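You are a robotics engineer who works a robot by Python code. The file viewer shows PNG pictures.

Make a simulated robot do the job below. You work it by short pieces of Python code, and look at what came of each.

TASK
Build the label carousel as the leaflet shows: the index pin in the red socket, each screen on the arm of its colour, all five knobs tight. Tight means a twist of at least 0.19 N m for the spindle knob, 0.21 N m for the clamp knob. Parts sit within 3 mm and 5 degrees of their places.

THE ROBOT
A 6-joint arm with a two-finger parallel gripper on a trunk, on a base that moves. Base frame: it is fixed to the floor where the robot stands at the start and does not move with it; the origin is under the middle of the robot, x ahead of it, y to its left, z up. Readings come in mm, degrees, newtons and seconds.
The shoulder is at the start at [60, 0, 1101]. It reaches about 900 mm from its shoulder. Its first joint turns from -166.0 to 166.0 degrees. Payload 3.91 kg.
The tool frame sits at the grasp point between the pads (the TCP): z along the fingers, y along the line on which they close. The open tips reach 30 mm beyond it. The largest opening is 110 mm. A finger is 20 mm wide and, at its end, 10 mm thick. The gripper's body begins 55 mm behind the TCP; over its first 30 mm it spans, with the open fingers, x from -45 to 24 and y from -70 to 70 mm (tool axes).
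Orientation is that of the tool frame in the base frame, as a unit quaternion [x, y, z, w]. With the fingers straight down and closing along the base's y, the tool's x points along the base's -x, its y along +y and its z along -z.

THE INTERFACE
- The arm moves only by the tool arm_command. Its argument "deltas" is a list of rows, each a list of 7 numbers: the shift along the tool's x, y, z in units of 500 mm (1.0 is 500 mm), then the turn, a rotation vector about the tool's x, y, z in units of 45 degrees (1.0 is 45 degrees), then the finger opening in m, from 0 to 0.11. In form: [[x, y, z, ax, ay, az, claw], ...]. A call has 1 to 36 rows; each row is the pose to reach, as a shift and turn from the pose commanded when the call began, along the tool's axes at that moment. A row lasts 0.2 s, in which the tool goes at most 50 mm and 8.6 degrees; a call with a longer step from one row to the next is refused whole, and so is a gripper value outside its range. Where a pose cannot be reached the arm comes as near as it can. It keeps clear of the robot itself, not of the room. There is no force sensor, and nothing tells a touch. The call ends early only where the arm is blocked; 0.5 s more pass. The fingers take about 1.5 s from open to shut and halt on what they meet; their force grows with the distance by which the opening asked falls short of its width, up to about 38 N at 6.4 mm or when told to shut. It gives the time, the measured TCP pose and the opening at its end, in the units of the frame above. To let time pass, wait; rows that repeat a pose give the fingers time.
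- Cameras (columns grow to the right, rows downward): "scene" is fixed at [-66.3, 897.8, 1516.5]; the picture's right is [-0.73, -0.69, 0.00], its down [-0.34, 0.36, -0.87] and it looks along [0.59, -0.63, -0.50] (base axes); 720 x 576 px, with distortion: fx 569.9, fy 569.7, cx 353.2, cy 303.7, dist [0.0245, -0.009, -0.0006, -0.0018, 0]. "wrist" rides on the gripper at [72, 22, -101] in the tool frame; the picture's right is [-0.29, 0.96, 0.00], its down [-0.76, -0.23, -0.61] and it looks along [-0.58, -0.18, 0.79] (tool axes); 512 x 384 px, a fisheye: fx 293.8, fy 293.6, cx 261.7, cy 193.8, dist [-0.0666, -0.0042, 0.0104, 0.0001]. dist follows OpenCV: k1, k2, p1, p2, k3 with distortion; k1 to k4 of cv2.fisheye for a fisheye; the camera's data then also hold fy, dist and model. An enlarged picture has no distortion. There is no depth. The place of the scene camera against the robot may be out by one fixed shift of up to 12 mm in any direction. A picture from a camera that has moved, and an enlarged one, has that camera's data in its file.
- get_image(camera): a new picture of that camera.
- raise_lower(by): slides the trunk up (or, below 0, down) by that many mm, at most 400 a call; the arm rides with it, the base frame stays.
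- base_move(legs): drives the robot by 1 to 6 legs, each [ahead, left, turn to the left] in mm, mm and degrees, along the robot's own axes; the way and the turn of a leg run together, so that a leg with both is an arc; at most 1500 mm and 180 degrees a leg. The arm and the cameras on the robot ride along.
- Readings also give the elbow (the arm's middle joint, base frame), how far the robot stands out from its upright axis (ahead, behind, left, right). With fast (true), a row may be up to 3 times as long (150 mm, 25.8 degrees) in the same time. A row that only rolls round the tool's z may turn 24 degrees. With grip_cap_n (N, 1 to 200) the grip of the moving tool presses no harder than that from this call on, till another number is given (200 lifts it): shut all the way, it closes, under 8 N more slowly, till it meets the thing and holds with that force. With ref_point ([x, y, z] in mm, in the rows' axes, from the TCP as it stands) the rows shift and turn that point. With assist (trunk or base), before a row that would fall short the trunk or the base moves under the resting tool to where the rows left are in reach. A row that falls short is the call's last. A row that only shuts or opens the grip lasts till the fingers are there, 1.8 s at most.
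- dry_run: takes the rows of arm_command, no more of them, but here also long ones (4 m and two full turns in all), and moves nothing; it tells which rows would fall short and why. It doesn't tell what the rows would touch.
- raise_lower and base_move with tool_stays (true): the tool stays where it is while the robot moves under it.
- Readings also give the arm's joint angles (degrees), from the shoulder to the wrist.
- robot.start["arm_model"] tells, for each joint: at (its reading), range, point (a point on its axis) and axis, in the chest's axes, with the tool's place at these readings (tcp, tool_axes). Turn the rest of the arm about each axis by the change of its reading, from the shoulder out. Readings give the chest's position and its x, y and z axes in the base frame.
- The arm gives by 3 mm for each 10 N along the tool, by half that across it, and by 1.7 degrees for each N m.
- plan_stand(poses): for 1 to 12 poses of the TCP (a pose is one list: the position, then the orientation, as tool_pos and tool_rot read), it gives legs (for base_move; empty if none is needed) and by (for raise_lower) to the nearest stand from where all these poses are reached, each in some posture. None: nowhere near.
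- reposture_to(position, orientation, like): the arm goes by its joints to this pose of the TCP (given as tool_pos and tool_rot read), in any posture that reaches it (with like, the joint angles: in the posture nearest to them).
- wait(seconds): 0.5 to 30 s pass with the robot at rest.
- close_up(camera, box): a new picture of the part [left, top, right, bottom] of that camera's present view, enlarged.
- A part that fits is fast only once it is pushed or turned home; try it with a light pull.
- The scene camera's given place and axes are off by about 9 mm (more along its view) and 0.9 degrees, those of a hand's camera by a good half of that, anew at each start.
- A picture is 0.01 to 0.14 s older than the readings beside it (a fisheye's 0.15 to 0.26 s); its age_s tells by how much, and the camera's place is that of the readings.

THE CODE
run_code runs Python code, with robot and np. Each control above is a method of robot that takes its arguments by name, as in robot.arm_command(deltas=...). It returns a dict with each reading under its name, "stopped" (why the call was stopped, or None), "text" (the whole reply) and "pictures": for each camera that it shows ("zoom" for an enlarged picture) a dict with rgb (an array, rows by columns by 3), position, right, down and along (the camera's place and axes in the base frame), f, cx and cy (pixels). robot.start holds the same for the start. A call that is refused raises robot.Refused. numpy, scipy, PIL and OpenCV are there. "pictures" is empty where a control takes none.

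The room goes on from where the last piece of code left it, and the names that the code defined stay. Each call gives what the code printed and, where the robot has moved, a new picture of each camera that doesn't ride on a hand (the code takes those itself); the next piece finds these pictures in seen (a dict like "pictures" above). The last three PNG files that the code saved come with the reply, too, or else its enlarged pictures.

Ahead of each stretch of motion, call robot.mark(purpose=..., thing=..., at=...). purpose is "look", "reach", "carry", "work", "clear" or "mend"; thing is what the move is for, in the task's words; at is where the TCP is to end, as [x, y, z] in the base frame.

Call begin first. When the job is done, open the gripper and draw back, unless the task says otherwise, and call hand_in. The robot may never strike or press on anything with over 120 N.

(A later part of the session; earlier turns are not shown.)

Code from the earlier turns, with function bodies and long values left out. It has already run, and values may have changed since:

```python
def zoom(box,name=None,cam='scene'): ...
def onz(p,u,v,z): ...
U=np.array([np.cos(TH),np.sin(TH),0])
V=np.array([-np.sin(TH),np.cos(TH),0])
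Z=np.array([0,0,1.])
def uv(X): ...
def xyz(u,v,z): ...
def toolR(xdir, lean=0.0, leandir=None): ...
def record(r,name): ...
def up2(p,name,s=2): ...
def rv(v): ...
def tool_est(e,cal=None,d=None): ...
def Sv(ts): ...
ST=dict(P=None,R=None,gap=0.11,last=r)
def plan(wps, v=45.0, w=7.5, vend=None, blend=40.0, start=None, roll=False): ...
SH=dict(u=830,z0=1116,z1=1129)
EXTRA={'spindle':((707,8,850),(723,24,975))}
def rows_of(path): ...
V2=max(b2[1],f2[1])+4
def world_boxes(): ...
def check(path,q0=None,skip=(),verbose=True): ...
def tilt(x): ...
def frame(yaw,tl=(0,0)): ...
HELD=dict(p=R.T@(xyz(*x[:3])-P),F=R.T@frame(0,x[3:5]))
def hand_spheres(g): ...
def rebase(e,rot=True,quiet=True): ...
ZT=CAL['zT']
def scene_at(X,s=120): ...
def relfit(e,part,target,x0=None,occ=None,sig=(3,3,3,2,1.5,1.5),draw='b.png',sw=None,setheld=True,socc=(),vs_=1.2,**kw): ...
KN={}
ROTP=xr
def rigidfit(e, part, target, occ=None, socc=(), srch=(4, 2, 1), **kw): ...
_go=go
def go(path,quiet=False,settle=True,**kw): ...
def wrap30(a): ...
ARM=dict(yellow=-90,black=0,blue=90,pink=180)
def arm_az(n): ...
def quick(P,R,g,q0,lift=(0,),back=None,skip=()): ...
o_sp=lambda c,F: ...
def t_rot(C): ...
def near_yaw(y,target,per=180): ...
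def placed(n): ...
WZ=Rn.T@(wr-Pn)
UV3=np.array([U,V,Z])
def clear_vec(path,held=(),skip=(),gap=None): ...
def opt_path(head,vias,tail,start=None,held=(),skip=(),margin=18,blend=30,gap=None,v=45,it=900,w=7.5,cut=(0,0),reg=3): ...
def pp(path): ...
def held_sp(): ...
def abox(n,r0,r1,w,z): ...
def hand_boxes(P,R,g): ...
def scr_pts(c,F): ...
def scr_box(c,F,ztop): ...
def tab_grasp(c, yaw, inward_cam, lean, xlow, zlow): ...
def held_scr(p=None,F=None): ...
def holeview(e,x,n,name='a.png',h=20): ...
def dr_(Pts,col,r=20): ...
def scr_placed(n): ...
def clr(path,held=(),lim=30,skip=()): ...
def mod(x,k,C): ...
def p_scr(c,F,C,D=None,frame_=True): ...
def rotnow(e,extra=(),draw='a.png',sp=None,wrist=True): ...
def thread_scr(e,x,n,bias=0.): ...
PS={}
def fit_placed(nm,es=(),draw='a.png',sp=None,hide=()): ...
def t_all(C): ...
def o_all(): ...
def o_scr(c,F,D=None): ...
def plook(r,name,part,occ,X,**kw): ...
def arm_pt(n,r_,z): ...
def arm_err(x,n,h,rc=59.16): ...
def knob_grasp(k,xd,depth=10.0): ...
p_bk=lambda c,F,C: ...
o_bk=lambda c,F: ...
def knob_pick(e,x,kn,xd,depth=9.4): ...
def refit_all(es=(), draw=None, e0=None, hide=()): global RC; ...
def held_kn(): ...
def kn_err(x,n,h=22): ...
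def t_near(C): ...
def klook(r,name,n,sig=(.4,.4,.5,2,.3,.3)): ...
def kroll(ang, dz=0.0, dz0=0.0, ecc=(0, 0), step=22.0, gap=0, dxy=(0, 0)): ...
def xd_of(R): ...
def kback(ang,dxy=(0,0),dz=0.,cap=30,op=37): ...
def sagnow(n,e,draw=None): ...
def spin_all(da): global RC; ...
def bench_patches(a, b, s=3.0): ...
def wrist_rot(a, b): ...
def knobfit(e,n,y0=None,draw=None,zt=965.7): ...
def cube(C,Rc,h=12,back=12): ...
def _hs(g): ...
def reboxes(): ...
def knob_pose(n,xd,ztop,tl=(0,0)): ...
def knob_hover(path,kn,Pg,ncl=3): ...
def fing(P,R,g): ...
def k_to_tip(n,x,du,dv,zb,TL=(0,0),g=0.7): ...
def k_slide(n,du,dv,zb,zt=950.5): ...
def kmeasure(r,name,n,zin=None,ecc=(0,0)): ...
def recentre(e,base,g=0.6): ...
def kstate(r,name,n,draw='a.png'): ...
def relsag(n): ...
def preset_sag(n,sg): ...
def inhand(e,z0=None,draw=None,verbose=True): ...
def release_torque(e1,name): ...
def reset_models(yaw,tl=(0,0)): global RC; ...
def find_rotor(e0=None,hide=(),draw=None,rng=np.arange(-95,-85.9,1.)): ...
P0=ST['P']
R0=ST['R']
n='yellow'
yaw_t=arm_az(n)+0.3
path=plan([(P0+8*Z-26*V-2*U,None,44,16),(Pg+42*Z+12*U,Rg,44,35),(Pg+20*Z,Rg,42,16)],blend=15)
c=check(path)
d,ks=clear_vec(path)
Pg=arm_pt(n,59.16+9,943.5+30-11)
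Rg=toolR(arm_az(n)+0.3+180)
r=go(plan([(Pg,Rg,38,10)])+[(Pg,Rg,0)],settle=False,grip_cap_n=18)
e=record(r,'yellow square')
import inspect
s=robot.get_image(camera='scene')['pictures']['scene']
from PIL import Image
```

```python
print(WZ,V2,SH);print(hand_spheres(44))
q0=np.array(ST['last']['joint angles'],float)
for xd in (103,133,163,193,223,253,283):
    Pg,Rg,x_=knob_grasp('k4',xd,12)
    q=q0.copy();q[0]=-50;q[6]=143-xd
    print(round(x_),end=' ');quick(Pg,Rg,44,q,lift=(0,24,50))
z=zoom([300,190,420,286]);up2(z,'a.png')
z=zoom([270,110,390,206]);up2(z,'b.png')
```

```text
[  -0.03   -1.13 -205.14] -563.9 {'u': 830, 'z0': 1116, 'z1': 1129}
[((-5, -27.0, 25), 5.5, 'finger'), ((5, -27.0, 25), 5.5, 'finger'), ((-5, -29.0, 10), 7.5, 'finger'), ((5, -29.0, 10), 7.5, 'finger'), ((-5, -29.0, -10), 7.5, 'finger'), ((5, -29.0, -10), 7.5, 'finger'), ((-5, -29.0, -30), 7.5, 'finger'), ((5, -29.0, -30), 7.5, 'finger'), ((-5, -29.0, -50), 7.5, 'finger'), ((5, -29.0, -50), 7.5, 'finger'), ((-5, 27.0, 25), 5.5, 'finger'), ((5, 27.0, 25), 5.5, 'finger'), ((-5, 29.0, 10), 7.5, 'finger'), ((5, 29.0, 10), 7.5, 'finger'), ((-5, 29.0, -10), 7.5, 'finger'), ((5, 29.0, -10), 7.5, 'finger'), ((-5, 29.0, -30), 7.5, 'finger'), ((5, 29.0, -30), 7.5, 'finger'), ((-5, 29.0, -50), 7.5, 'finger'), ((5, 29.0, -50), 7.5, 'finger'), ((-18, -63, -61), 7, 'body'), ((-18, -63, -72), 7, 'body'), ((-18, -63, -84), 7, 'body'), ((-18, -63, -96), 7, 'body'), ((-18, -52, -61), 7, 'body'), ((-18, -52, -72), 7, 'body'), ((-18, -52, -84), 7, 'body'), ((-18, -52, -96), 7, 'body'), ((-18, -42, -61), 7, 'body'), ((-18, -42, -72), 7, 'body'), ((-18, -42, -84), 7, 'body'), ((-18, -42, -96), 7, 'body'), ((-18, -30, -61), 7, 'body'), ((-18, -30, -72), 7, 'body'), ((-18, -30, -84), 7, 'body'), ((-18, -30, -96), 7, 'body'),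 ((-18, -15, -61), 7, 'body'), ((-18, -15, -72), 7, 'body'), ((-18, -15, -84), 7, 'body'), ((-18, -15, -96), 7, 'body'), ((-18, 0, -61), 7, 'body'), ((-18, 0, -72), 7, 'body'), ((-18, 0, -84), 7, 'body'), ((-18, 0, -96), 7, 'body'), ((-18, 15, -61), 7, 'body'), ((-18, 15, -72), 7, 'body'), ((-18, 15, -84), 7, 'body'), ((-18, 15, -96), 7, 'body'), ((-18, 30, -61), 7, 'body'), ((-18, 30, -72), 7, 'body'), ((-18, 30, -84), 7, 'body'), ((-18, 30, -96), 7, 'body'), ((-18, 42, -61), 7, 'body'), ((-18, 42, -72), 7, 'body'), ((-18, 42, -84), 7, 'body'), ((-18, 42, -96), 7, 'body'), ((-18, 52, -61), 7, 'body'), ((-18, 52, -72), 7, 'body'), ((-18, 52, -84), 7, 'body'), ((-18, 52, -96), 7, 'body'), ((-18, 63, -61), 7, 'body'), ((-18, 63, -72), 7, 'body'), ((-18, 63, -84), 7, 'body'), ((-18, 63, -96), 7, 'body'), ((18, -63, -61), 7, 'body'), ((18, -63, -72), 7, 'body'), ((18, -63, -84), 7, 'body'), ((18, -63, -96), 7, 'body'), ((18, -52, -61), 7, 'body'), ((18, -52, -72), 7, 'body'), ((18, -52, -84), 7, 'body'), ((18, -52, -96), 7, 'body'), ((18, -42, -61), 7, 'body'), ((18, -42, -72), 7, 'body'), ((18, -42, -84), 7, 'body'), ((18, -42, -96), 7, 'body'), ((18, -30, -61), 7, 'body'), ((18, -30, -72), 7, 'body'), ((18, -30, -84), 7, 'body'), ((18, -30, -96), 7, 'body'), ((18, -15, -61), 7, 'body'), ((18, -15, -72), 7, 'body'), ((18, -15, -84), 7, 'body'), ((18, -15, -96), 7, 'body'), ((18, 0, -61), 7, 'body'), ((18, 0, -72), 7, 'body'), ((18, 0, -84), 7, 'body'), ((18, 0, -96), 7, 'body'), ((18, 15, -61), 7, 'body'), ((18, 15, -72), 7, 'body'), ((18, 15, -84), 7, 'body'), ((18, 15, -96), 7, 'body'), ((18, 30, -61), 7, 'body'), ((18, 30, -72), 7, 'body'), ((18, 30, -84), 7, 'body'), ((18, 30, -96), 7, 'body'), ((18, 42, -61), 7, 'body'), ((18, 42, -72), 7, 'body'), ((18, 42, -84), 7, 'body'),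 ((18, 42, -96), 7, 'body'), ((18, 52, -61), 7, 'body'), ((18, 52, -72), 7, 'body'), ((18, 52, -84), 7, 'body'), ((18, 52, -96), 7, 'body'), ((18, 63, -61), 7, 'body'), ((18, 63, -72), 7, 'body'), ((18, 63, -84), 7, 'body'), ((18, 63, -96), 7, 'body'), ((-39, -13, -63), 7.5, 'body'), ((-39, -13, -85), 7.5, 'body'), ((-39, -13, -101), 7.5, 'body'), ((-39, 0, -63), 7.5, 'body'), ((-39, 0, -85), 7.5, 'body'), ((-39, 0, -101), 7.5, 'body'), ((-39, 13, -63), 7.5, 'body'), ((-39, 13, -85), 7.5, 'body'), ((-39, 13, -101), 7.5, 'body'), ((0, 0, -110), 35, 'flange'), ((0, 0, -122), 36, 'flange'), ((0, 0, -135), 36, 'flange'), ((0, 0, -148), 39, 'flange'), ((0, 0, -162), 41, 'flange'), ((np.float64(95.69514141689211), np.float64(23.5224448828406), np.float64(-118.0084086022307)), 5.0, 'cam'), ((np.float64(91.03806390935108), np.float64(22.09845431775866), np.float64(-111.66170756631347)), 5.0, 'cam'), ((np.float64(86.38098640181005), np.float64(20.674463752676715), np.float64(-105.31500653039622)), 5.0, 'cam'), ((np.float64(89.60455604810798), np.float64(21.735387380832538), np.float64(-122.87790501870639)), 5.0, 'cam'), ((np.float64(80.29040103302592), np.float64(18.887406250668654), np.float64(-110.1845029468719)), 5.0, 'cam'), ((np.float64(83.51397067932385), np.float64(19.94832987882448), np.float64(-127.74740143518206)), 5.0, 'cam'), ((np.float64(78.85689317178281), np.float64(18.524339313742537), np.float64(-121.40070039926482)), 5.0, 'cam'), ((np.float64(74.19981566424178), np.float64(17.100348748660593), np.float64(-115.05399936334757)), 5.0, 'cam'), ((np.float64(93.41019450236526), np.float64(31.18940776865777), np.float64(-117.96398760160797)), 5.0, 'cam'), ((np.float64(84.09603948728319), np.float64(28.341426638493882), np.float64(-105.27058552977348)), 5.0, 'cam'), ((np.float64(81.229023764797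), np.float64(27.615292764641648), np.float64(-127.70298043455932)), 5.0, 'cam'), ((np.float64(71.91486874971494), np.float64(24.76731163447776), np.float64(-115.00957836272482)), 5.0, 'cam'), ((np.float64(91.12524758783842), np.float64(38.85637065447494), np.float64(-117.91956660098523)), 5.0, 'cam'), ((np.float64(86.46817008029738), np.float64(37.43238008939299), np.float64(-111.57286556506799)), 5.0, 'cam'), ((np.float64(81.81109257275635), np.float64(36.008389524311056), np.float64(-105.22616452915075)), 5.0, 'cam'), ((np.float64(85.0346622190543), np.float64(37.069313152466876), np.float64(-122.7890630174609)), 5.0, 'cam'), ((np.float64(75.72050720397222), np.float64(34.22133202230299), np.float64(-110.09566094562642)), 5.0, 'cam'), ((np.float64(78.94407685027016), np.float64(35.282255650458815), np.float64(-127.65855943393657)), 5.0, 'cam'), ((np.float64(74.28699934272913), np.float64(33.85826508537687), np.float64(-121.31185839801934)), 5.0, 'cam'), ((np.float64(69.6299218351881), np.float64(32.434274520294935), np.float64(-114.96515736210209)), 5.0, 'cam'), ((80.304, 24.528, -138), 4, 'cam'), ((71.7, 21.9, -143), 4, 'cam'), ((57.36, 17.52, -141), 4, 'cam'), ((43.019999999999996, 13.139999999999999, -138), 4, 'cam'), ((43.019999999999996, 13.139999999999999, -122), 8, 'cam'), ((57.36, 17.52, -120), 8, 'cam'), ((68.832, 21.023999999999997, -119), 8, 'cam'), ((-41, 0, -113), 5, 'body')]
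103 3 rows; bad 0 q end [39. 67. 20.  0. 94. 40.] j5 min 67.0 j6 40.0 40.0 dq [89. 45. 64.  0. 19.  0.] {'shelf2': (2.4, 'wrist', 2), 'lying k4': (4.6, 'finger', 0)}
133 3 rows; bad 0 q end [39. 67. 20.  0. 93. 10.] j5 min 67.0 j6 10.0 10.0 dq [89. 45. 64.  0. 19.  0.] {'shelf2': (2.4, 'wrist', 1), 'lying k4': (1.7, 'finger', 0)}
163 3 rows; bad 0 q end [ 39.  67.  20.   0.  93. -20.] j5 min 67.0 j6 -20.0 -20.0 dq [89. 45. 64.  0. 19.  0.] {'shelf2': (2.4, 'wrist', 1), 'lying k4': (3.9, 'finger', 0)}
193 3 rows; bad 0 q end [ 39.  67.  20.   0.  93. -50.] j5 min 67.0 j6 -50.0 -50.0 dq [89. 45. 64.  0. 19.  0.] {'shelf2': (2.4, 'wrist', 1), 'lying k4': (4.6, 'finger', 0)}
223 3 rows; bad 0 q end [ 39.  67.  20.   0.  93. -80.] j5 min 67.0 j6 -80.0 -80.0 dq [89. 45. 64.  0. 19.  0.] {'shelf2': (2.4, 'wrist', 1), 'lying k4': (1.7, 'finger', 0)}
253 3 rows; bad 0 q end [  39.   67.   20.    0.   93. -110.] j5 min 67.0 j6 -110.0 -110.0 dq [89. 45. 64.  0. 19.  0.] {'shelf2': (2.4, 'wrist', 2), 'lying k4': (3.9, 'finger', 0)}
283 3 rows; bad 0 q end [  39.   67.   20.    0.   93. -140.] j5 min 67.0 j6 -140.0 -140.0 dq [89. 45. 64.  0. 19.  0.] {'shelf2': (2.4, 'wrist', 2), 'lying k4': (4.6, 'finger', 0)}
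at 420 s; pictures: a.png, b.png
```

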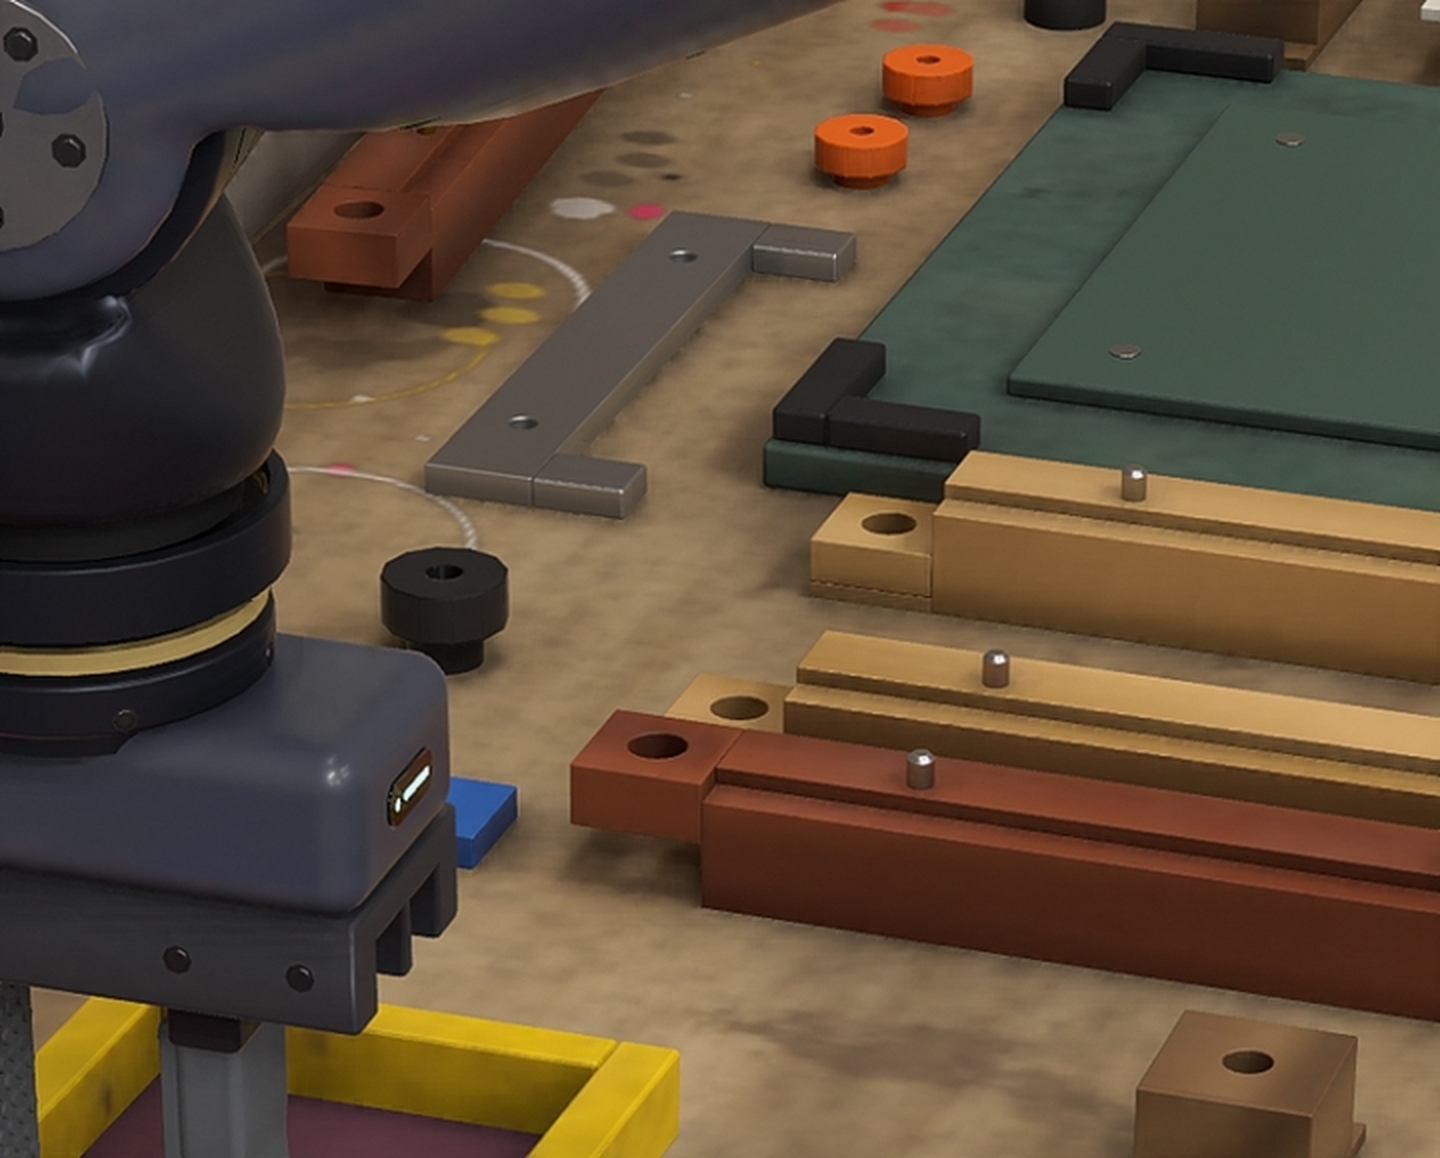

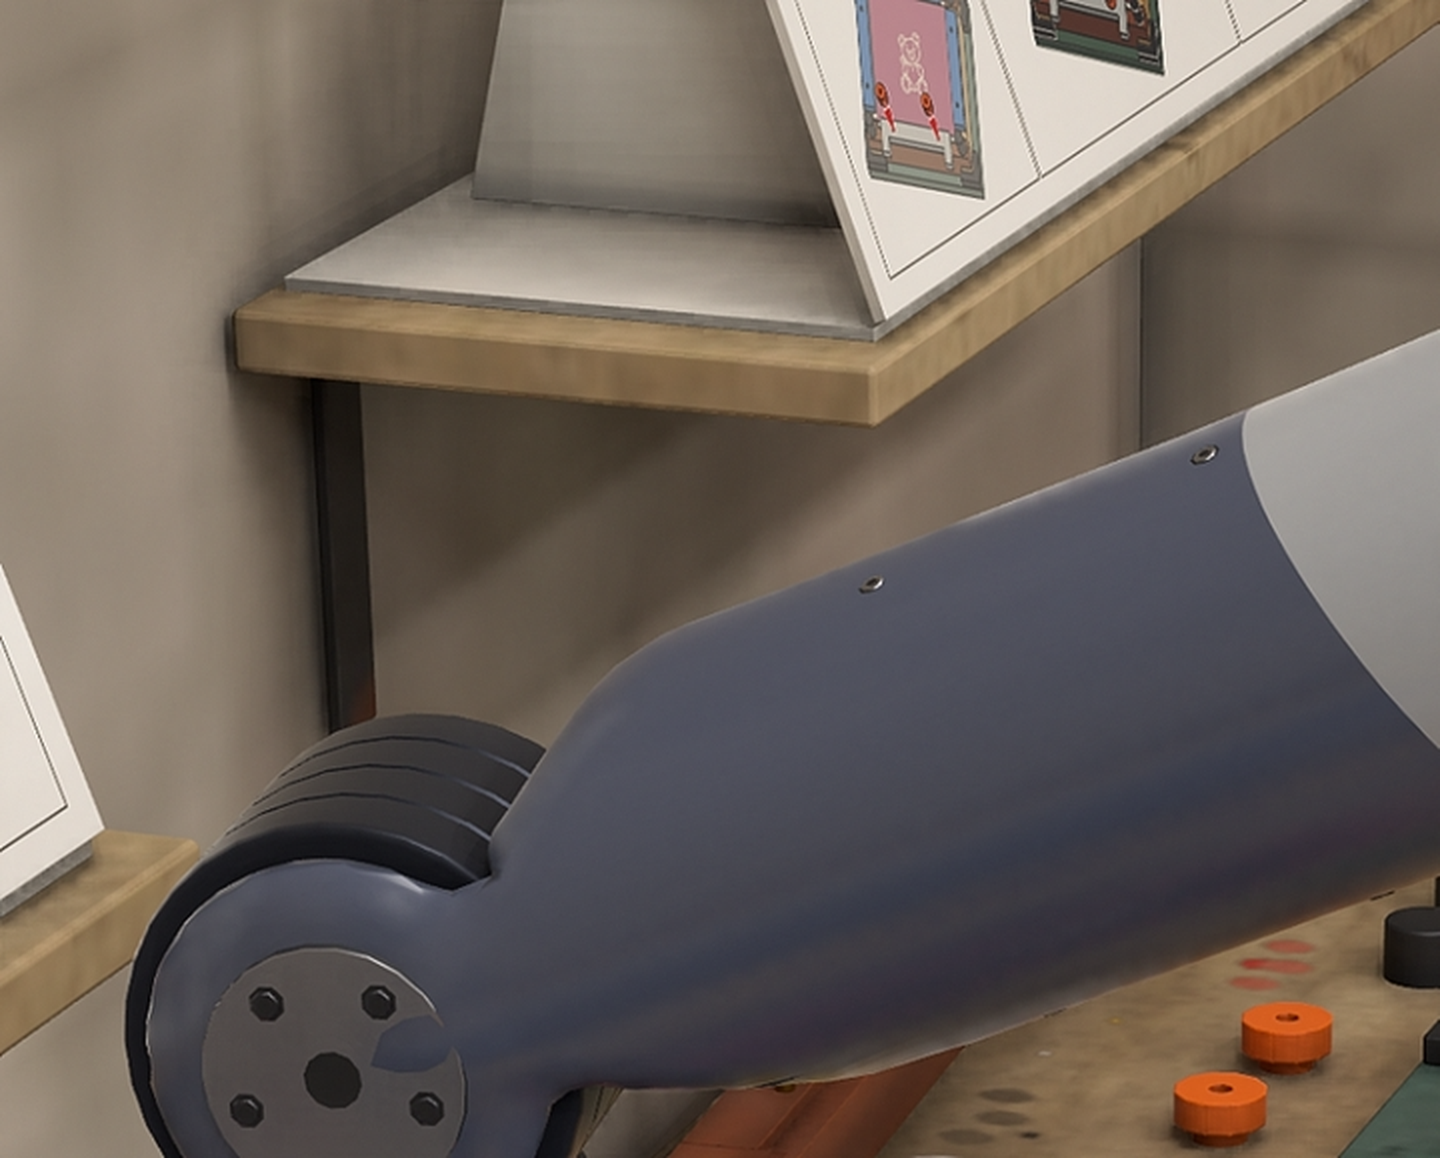

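```python
z=zoom([300,190,420,286]);v=Sv(z)[0];sc=z['rgb'].shape[1]/1440
for nm,px,h in [('brown bar bottom L',(705,905),ZT),('brown tenon top',(570,765),ZT+27),('tan bottom',(812,597),ZT),('blue corner',(470,868),ZT),('blue far',(517,820),ZT),('grey',(428,487),ZT),('grey2',(625,517),ZT),('block',(1136,1112),ZT+26),('knob top',(443,572),ZT+22),('green',(765,485),ZT)]:
    print(nm,uv(onz(v,px[0]*sc,px[1]*sc,h)))
# shelf 2 corner check
z2=zoom([270,110,390,206]);v2=Sv(z2)[0]
print('shelf2 corner',uv(onz(v2,876*sc,426*sc,1116)),uv(onz(v2,876*sc,372*sc,1129)),uv(onz(v2,237*sc,368*sc,1116)))
```

```text
brown bar bottom L [ 733.8 -411.8  849.3]
brown tenon top [ 766.2 -415.5  876.3]
tan bottom [ 763.1 -575.5  849.3]
blue corner [ 788.7 -412.1  849.3]
blue far [ 787.3 -438.2  849.3]
grey [ 873.6 -607.8  849.3]
grey2 [ 821.3 -606.1  849.3]
block [ 606.5 -303.8  875.3]
knob top [ 833.5 -514.   871.3]
green [ 795.2 -636.1  849.3]
shelf2 corner [ 828.8 -560.  1116. ] [ 827.  -555.6 1129. ] [ 982.9 -559.9 1116. ]
at 420 s; pictures: 2791_zoom.png, 2792_zoom.png
```

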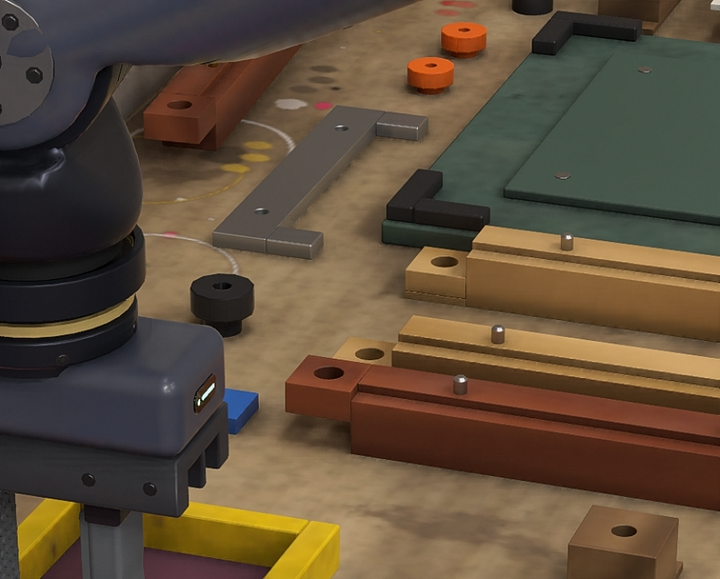

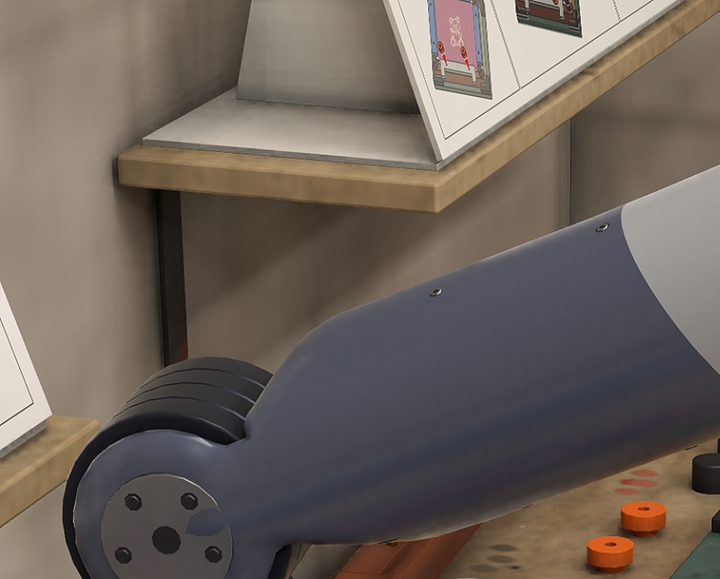

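```python
V2=-556
EXTRA['teddy bars']=(np.array([470,-615,840.]),np.array([770,-408,892.]))
EXTRA['blue bar']=(np.array([785,-442,840.]),np.array([975,-405,862.]))
EXTRA['block']=(np.array([570,-340,840.]),np.array([610,-298,880.]))
EXTRA['grey']=(np.array([818,-790,840.]),np.array([878,-603,862.]))
LEAN=8.
def knob_grasp_l(k,xd,depth,lean):
    s=KN[k];xd=xd+wrap30(s[3]+105-xd);R=toolR(xd,lean);return xyz(s[0],s[1],s[2]-depth)-30*R[:,2],R,xd
Pg,Rg,xd=knob_grasp_l('k4',103,12,LEAN);Pp=Pg+24*Z
P0=ST['P'];R0c=ST['R']
head=[(P0+8*Z,None,42,10),(P0+38*Z+xyz(0,-3,0),None,44,20)]
path=[(P0,R0c,38)]+plan([(P0+40*Z,None,44,20),(xyz(765,-235,995),toolR(97,4),44),(Pp+xyz(-12,40,30),Rg,44),(Pp,Rg,44,25)],blend=25,start=(P0,R0c,38))
pp(path);check(path);clr(path,lim=40)
check([(Pg+h*Z,Rg,42) for h in(24,12,0)],q0=check(path,verbose=False)['q'])
print(robot.dry_run(deltas=rows_of(path))['text'])
```

```text
716 -52 962 x90 | 716 -52 968 x90 | 716 -52 985 x90 | 719 -61 1000 x90 | 728 -98 1000 x92 | 739 -140 998 x93 | 750 -181 997 x95 | 761 -223 995 x96 | 771 -264 988 x97 | 781 -304 979 x98 | 790 -345 970 x99 | 800 -386 961 x100 | 810 -427 952 x102 | 819 -465 942 x102 | 825 -487 929 x103 | 830 -504 917 x103 | 832 -510 913 x103
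17 rows; bad 0 q end [37. 61. 35. -5. 78. 42.] j5 min 67.0 j6 42.0 98.0 dq [5. 5. 7. 1. 3. 6.] {'knob': (31.1, 'finger', 1), 'pin': (12.9, 'finger', 0), 'stud yellow': (14.4, 'finger', 0), 'stud black': (48.8, 'finger', 1), 'stud pink': (49.1, 'finger', 1), 'sq': (19.4, 'finger', 0), 'armU': (44.0, 'finger', 0), 'armV': (16.6, 'finger', 0), 'in yellow': (17.7, 'finger', 0), 'sp yellow': (11.1, 'finger', 0), 'in black': (54.6, 'finger', 0), 'sp black': (45.7, 'finger', 0), 'in pink': (54.9, 'finger', 0), 'sp pink': (45.9, 'finger', 0), 'tab pink': (42.1, 'finger', 0), 'frame pink': (53.3, 'finger', 0), 'tab black': (41.9, 'finger', 0), 'frame black': (53.1, 'finger', 0), 'tab yellow': (3.3, 'finger', 0), 'frame yellow': (6.3, 'finger', 0), 'shelf': (17.2, 'body', 7), 'leaflet': (28.1, 'wrist', 8), 'teddy bars': (25.8, 'finger', 14), 'blue bar': (51.5, 'finger', 14), 'lying k4': (13.6, 'finger', 16), 'shelf2': (26.8, 'wrist', 16)}
{'shelf': (17, 7), 'leaflet': (25, 8), 'shelf2': (26, 16), 'knob': (31, 0), 'pin': (13, 0), 'stud yellow': (14, 0), 'sq': (19, 0), 'armV': (17, 0), 'in yellow': (18, 0), 'sp yellow': (11, 0), 'tab yellow': (3, 0), 'frame yellow': (6, 0), 'lying k4': (14, 16), 'teddy bars': (26, 14)}
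3 rows; bad 0 q end [37. 62. 37. -5. 74. 43.] j5 min 74.0 j6 42.0 43.0 dq [0. 1. 1. 0. 2. 0.] {'shelf2': (26.8, 'wrist', 0), 'lying k4': (3.5, 'finger', 2), 'teddy bars': (26.5, 'finger', 2), 'blue bar': (53.1, 'finger', 2)}
every row is in reach
at 420 s; pictures: scene
```

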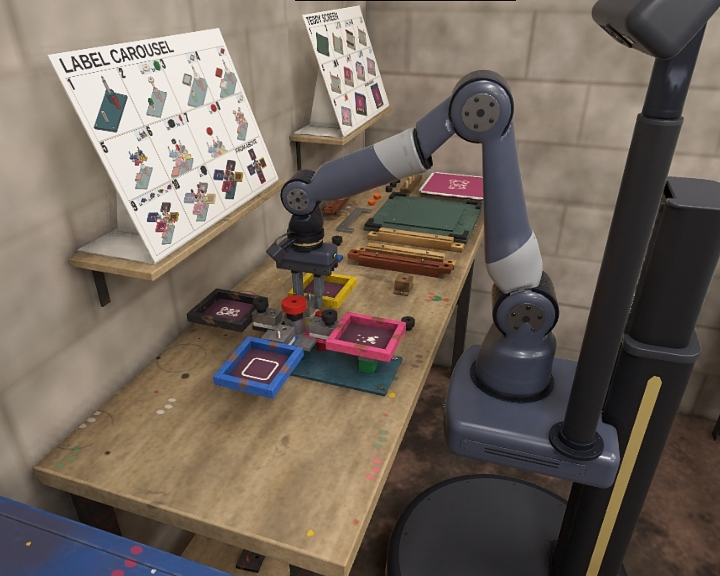

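```python
path=[(P0,R0c,38)]+plan([(P0+40*Z,None,44,20),(xyz(748,-245,993),toolR(97,4),44),(Pp+xyz(-14,36,34),Rg,44),(Pp,Rg,44,22)],blend=25,start=(P0,R0c,38))
pp(path);m=clr(path[4:],lim=40);c=check(path,verbose=False);print(c['bad'])
assert m>10 and c['bad']==0
robot.mark(purpose='clear',thing='yellow screen',at=(P0+40*Z).tolist())
e,x=knob_hover(path,'k4',Pg,ncl=4)
```

```text
716 -52 962 x90 | 716 -52 968 x90 | 716 -52 986 x90 | 718 -63 1000 x90 | 725 -103 1000 x92 | 732 -147 997 x93 | 739 -190 995 x95 | 746 -233 993 x96 | 757 -275 986 x97 | 769 -316 978 x98 | 782 -357 970 x100 | 795 -398 962 x101 | 807 -439 953 x102 | 818 -474 944 x103 | 824 -491 930 x103 | 830 -505 917 x103 | 832 -510 913 x103
{'shelf': (27, 3), 'shelf2': (26, 12), 'tab yellow': (37, 0), 'frame yellow': (24, 2), 'lying k4': (14, 12), 'teddy bars': (26, 10)}
0
t 425.6 uvz [ 832.1 -509.7  911.5] gap 44.2 q [36.7, 61.0, 0.0, 35.6, -5.4, 77.9, 42.3] stop None
  read-cmd [ 0.   0.4 -1.5] [0.22 0.57 0.1 ]
part [ 833.32 -514.11  871.29   -1.91    0.     -0.  ] view shift [ 0.65 -1.02 -1.1  -0.    0.01  0.  ] {'n': [61, 76], 'inl': 0.92, 'rms': 0.16} in tool [ 1.88  0.67 39.12] est-cmd [-0.  -0.9 -2.7]
at 426 s; pictures: scene, b.png, a.png
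```

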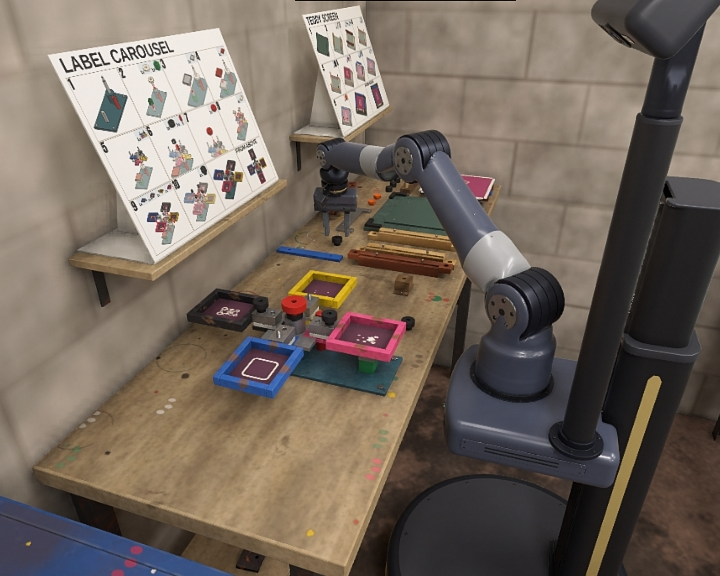

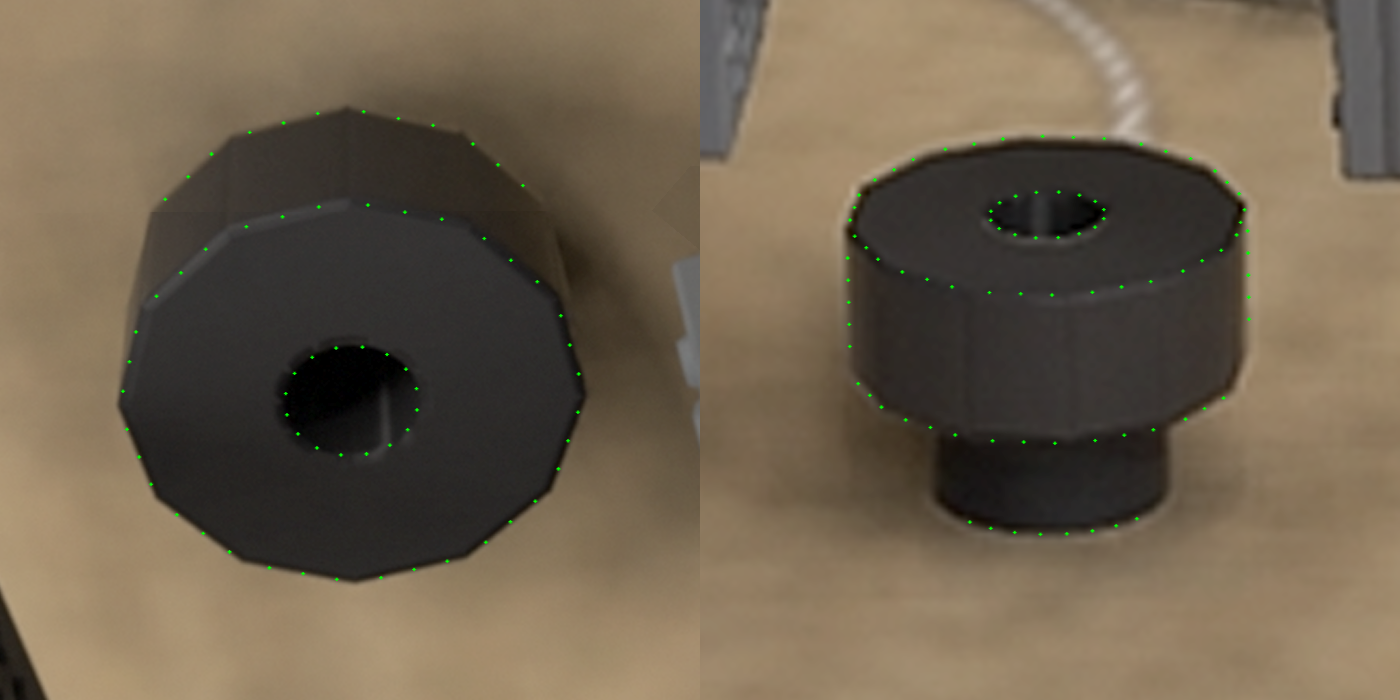

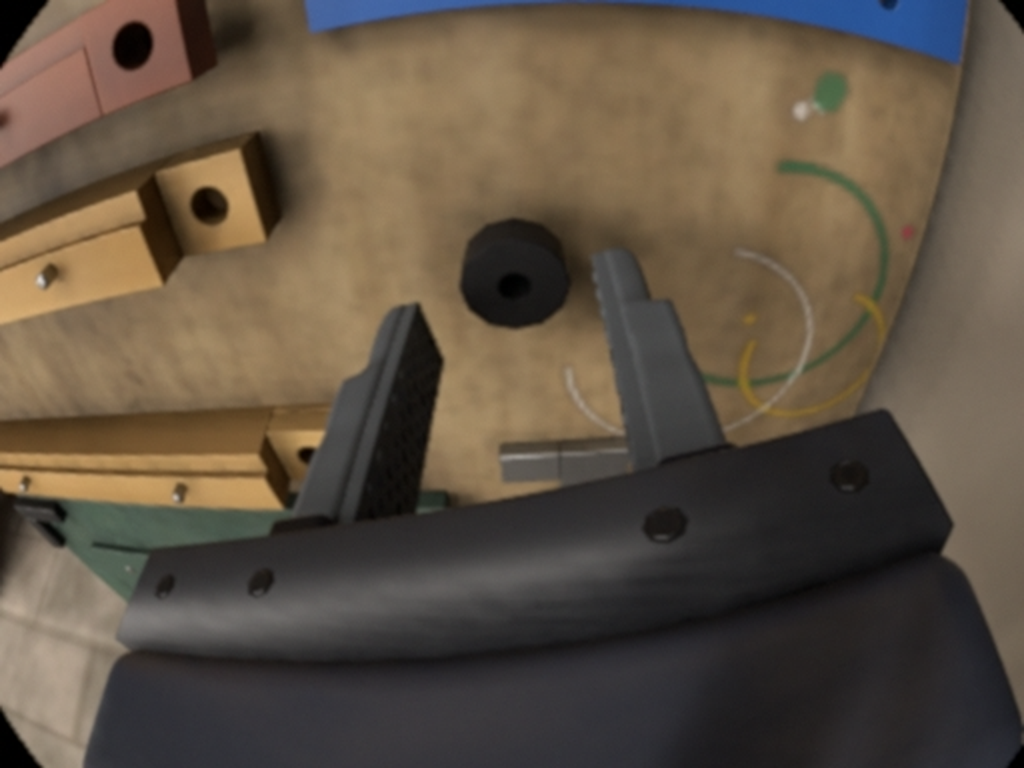

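```python
KN['k4'][:4]=x[:4];rebase(e);Pg,Rg,xd=knob_grasp_l('k4',103,12.5,LEAN)
r=go(plan([(Pg+10*Z,Rg,42,12),(Pg,Rg,40,7)],blend=4)+[(Pg,Rg,0)],settle=False,grip_cap_n=30)
e=record(r,'k4 grip');s=KN['k4'];e['sp']=scene_at(xyz(*s[:3]));EXTRA.pop('lying k4',None)
x=relfit(e,p_bk,lambda C:[],x0=[*s[:4],0,0],occ=o_bk,socc=o_all(),sig=(.7,.7,.1,3,.2,.2),vs_=1.5,srch=(3,1.5,.7),thr=.08);up2(e['w'],'a.png')
print(HELD)
```

```text
t 427.5 uvz [ 831.3 -508.3  889.6] gap 27.9 q [36.5, 61.6, 0.0, 38.4, -5.7, 73.9, 42.9] stop None
  read-cmd [-1.1  1.7  1.1] [-0.15 -0.15  0.27]
part [ 834.29 -514.34  871.32   -2.03    0.16    0.04] view shift [ 1.06  0.59 -1.03  0.    0.01 -0.  ] {'n': [47, 59], 'inl': 0.95, 'rms': 0.16} in tool [-2.45 -0.11 17.99] est-cmd [0.9 0.6 0.3]
{'p': array([-2.45, -0.11, 17.99]), 'F': array([[-0.26,  0.95, -0.15],
       [ 0.96,  0.26, -0.  ],
       [ 0.04, -0.14, -0.99]])}
at 428 s; pictures: scene, b.png, a.png
```

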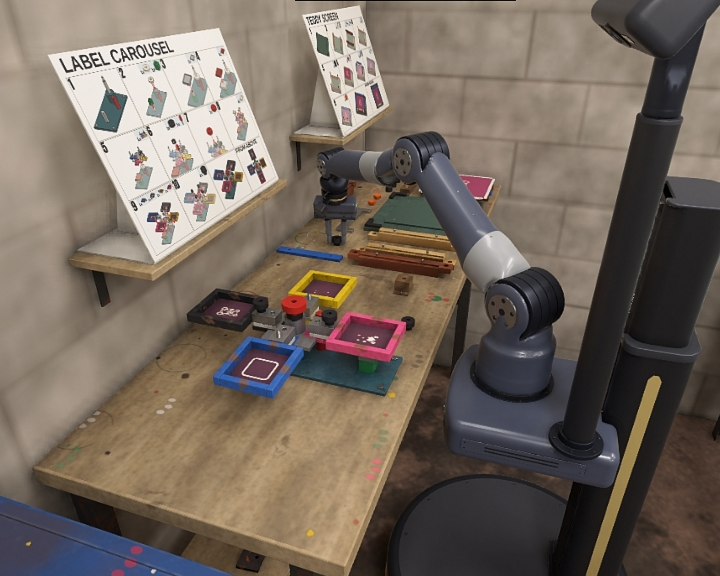

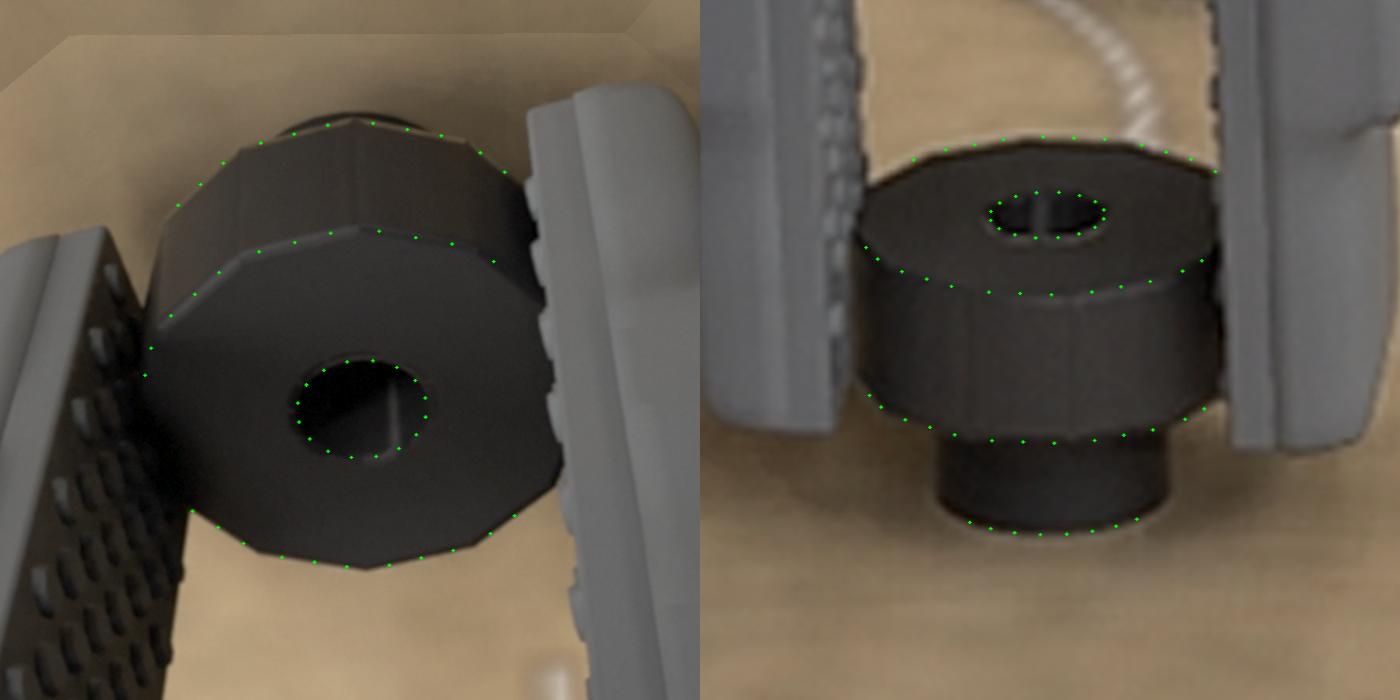

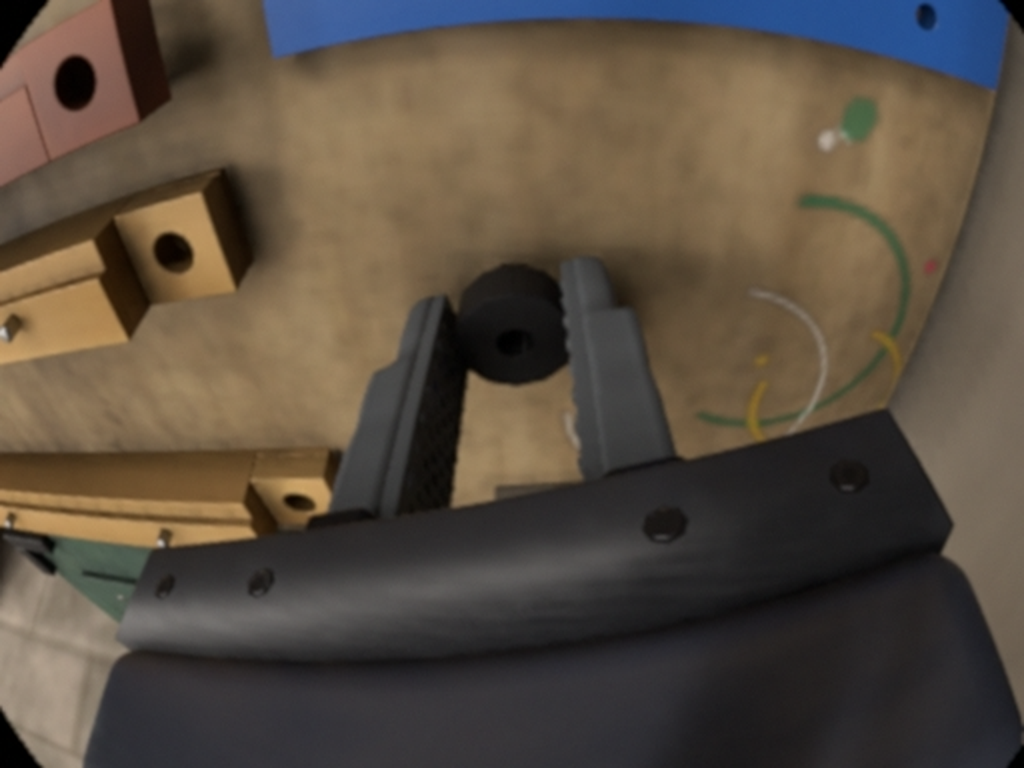

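```python
eg=e
refit_all(draw='b.png');reboxes();rebase(eg)
def knob_pose_l(n,xd,ztop):
    F=tilt(ROTP[4:6]*0.5)@frame(xd-105);R=F@HELD['F'].T;return arm_pt(n,71.16,ztop)-R@HELD['p'],R
n='yellow'
Ph,Rh=knob_pose_l(n,103,957.6+22+4);print(uv(Ph),xd_of(Rh),Rh[:,2]@UV3.T)
P0=ST['P']
path=plan([(P0+35*Z+xyz(-3,6,0),None,0,20),(xyz(790,-440,965),None,0),(xyz(745,-235,1003),Rh,0),(Ph+xyz(1,-18,10),Rh,0),(Ph,Rh,0,10)],blend=25)
pp(path);check(path);clr(path,held_kn(),lim=40)
```

```text
rotor [716.55  15.17 915.28 -89.93  -0.11  -0.  ] {'n': [46, 109, 116, 96, 124], 'inl': 0.88, 'rms': 0.15}
   pink radial,side,lift,yaw,roll,sag [-0.31  0.21  0.21 -0.3  -0.12  0.05]
   black radial,side,lift,yaw,roll,sag [-0.04  0.21 -0.27 -0.33  0.04 -0.  ]
   yellow radial,side,lift,yaw,roll,sag [-0.24 -0.14  0.89  0.34  0.08  2.6 ]
   blue radial,side,lift,yaw,roll,sag [-0.48  0.15  1.24 -0.61 -0.07  2.42]
[ 715.6  -51.  1001. ] 103.33698771823656 [ 0.03 -0.14 -0.99]
832 -508 895 x103 | 831 -505 912 x103 | 821 -489 932 x103 | 800 -456 954 x103 | 785 -419 968 x103 | 776 -376 976 x103 | 766 -334 984 x103 | 757 -291 992 x103 | 748 -249 1000 x103 | 740 -205 1004 x103 | 732 -162 1006 x103 | 725 -118 1008 x103 | 718 -77 1010 x103 | 716 -61 1006 x103 | 715 -53 1002 x103 | 715 -51 1001 x103
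16 rows; bad 0 q end [-12.  21.  87.  -9.  73.  93.] j5 min 70.0 j6 43.0 93.0 dq [ 6.  7. 10.  0.  2.  6.] {'shelf2': (31.2, 'wrist', 0), 'teddy bars': (30.4, 'finger', 2), 'blue bar': (54.8, 'finger', 0), 'shelf': (22.0, 'body', 8), 'leaflet': (35.5, 'body', 9), 'frame yellow': (30.8, 'finger', 15), 'stud yellow': (17.4, 'finger', 15), 'tab yellow': (25.1, 'finger', 15), 'knob': (28.5, 'finger', 15), 'in yellow': (30.8, 'finger', 15), 'sp yellow': (46.6, 'finger', 15), 'pin': (38.2, 'finger', 15), 'armV': (54.1, 'finger', 15), 'stud black': (54.4, 'finger', 15), 'sq': (55.0, 'finger', 15), 'tab black': (52.2, 'finger', 15), 'stud pink': (59.5, 'finger', 15), 'tab pink': (58.6, 'finger', 15)}
{'shelf': (22, 8), 'leaflet': (35, 9), 'shelf2': (30, 0), 'knob': (28, 15), 'pin': (38, 15), 'stud yellow': (2, 15), 'in yellow': (25, 15), 'sp yellow': (36, 15), 'tab yellow': (15, 15), 'frame yellow': (21, 15), 'teddy bars': (30, 2)}
at 428 s; pictures: b.png
```

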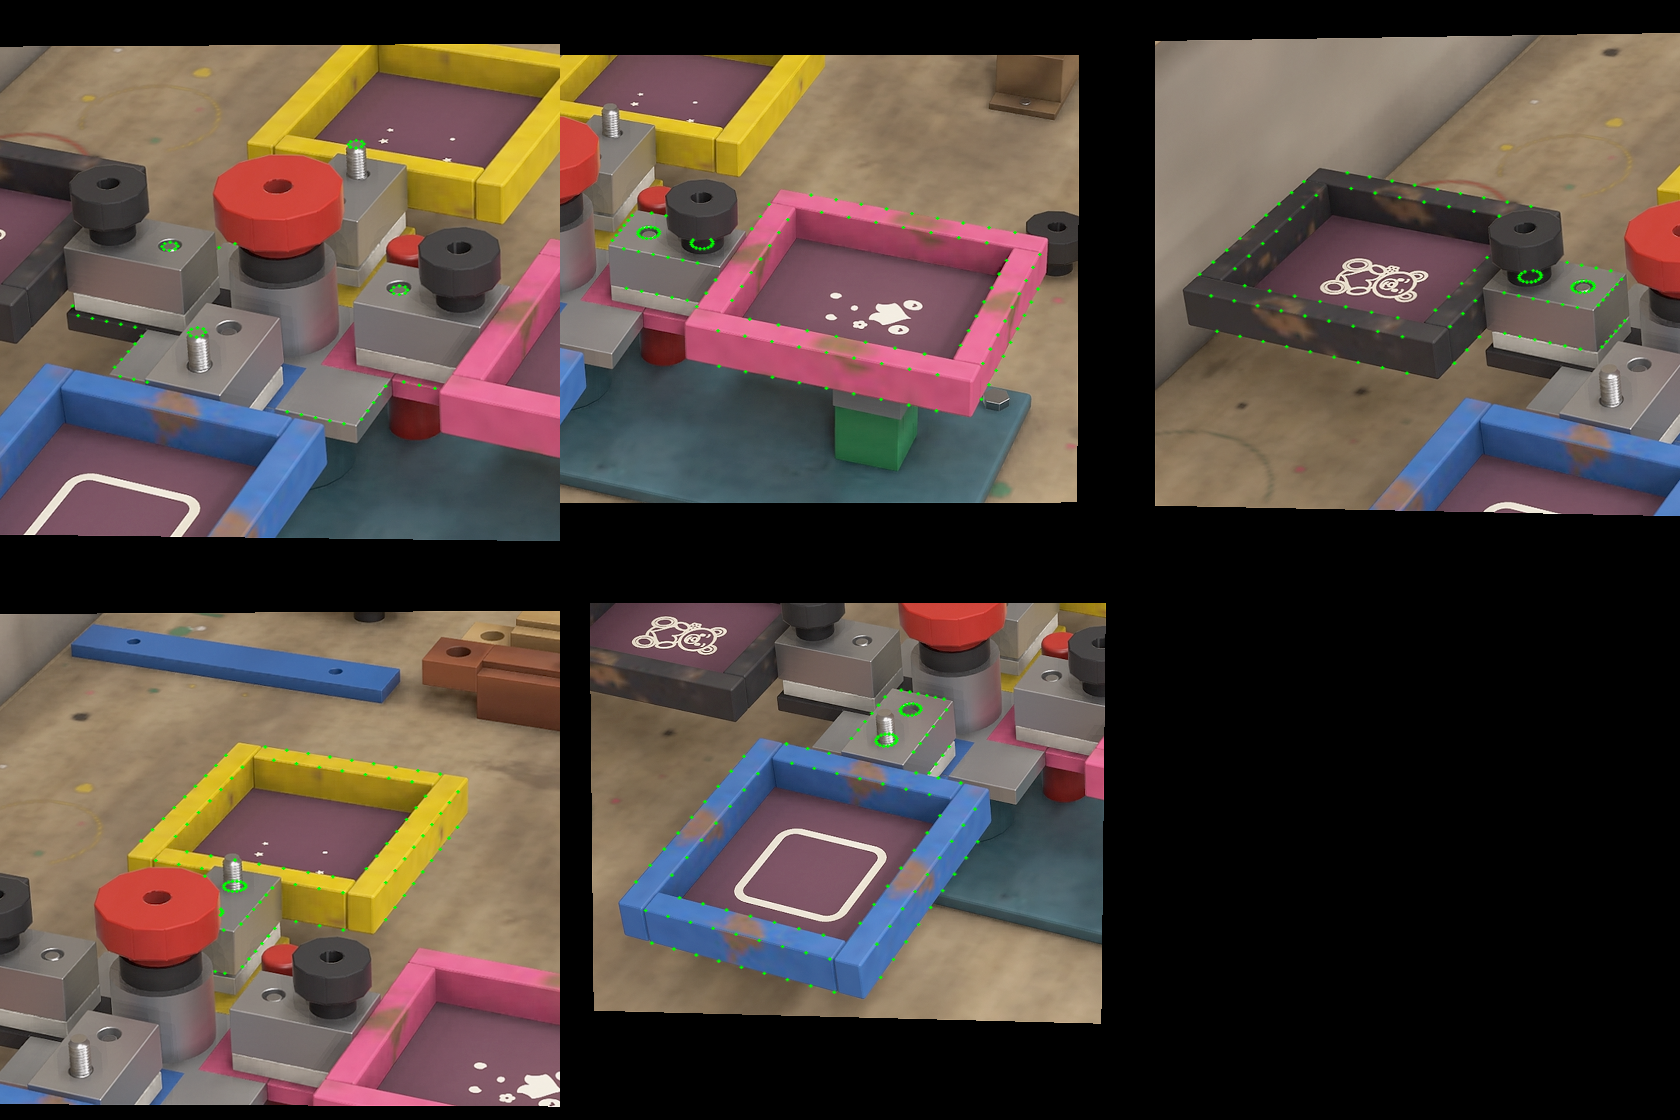

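```python
robot.mark(purpose='carry',thing='black clamp knob',at=(Ph-11*Z).tolist())
r=go(path);e,x=klook(r,'k4 over yellow',n);du,dv,zb=kn_err(x,n);up2(e['w'],'a.png')
```

```text
t 431.8 uvz [ 715.8  -50.3 1001. ] gap 27.9 q [-11.8, 20.6, 0.0, 86.7, -8.6, 72.9, 92.5] stop None
  read-cmd [ 0.2  0.7 -0. ] [ 0.11  0.13 -0.18]
rigid [717.53 -53.68 983.96  -2.2    0.05   0.05] [ 1.34  0.85 -0.05 -0.13  0.   -0.07] {'n': [253, 37], 'inl': 0.74, 'rms': 0.18}
part [717.43 -53.36 984.45  -2.28   0.45   0.09] view shift [-0.05 -0.06 -0.19  0.02  0.   -0.01] {'n': [318, 51], 'inl': 0.82, 'rms': 0.16} in tool [-2.17 -0.07 17.25] est-cmd [0.9 2.1 0.2]
   yellow knob: du 0.76 dv 2.72 bottom z 962.46 top z 984.45 tilt [0.45 0.09]
at 432 s; pictures: scene, b.png, a.png
```

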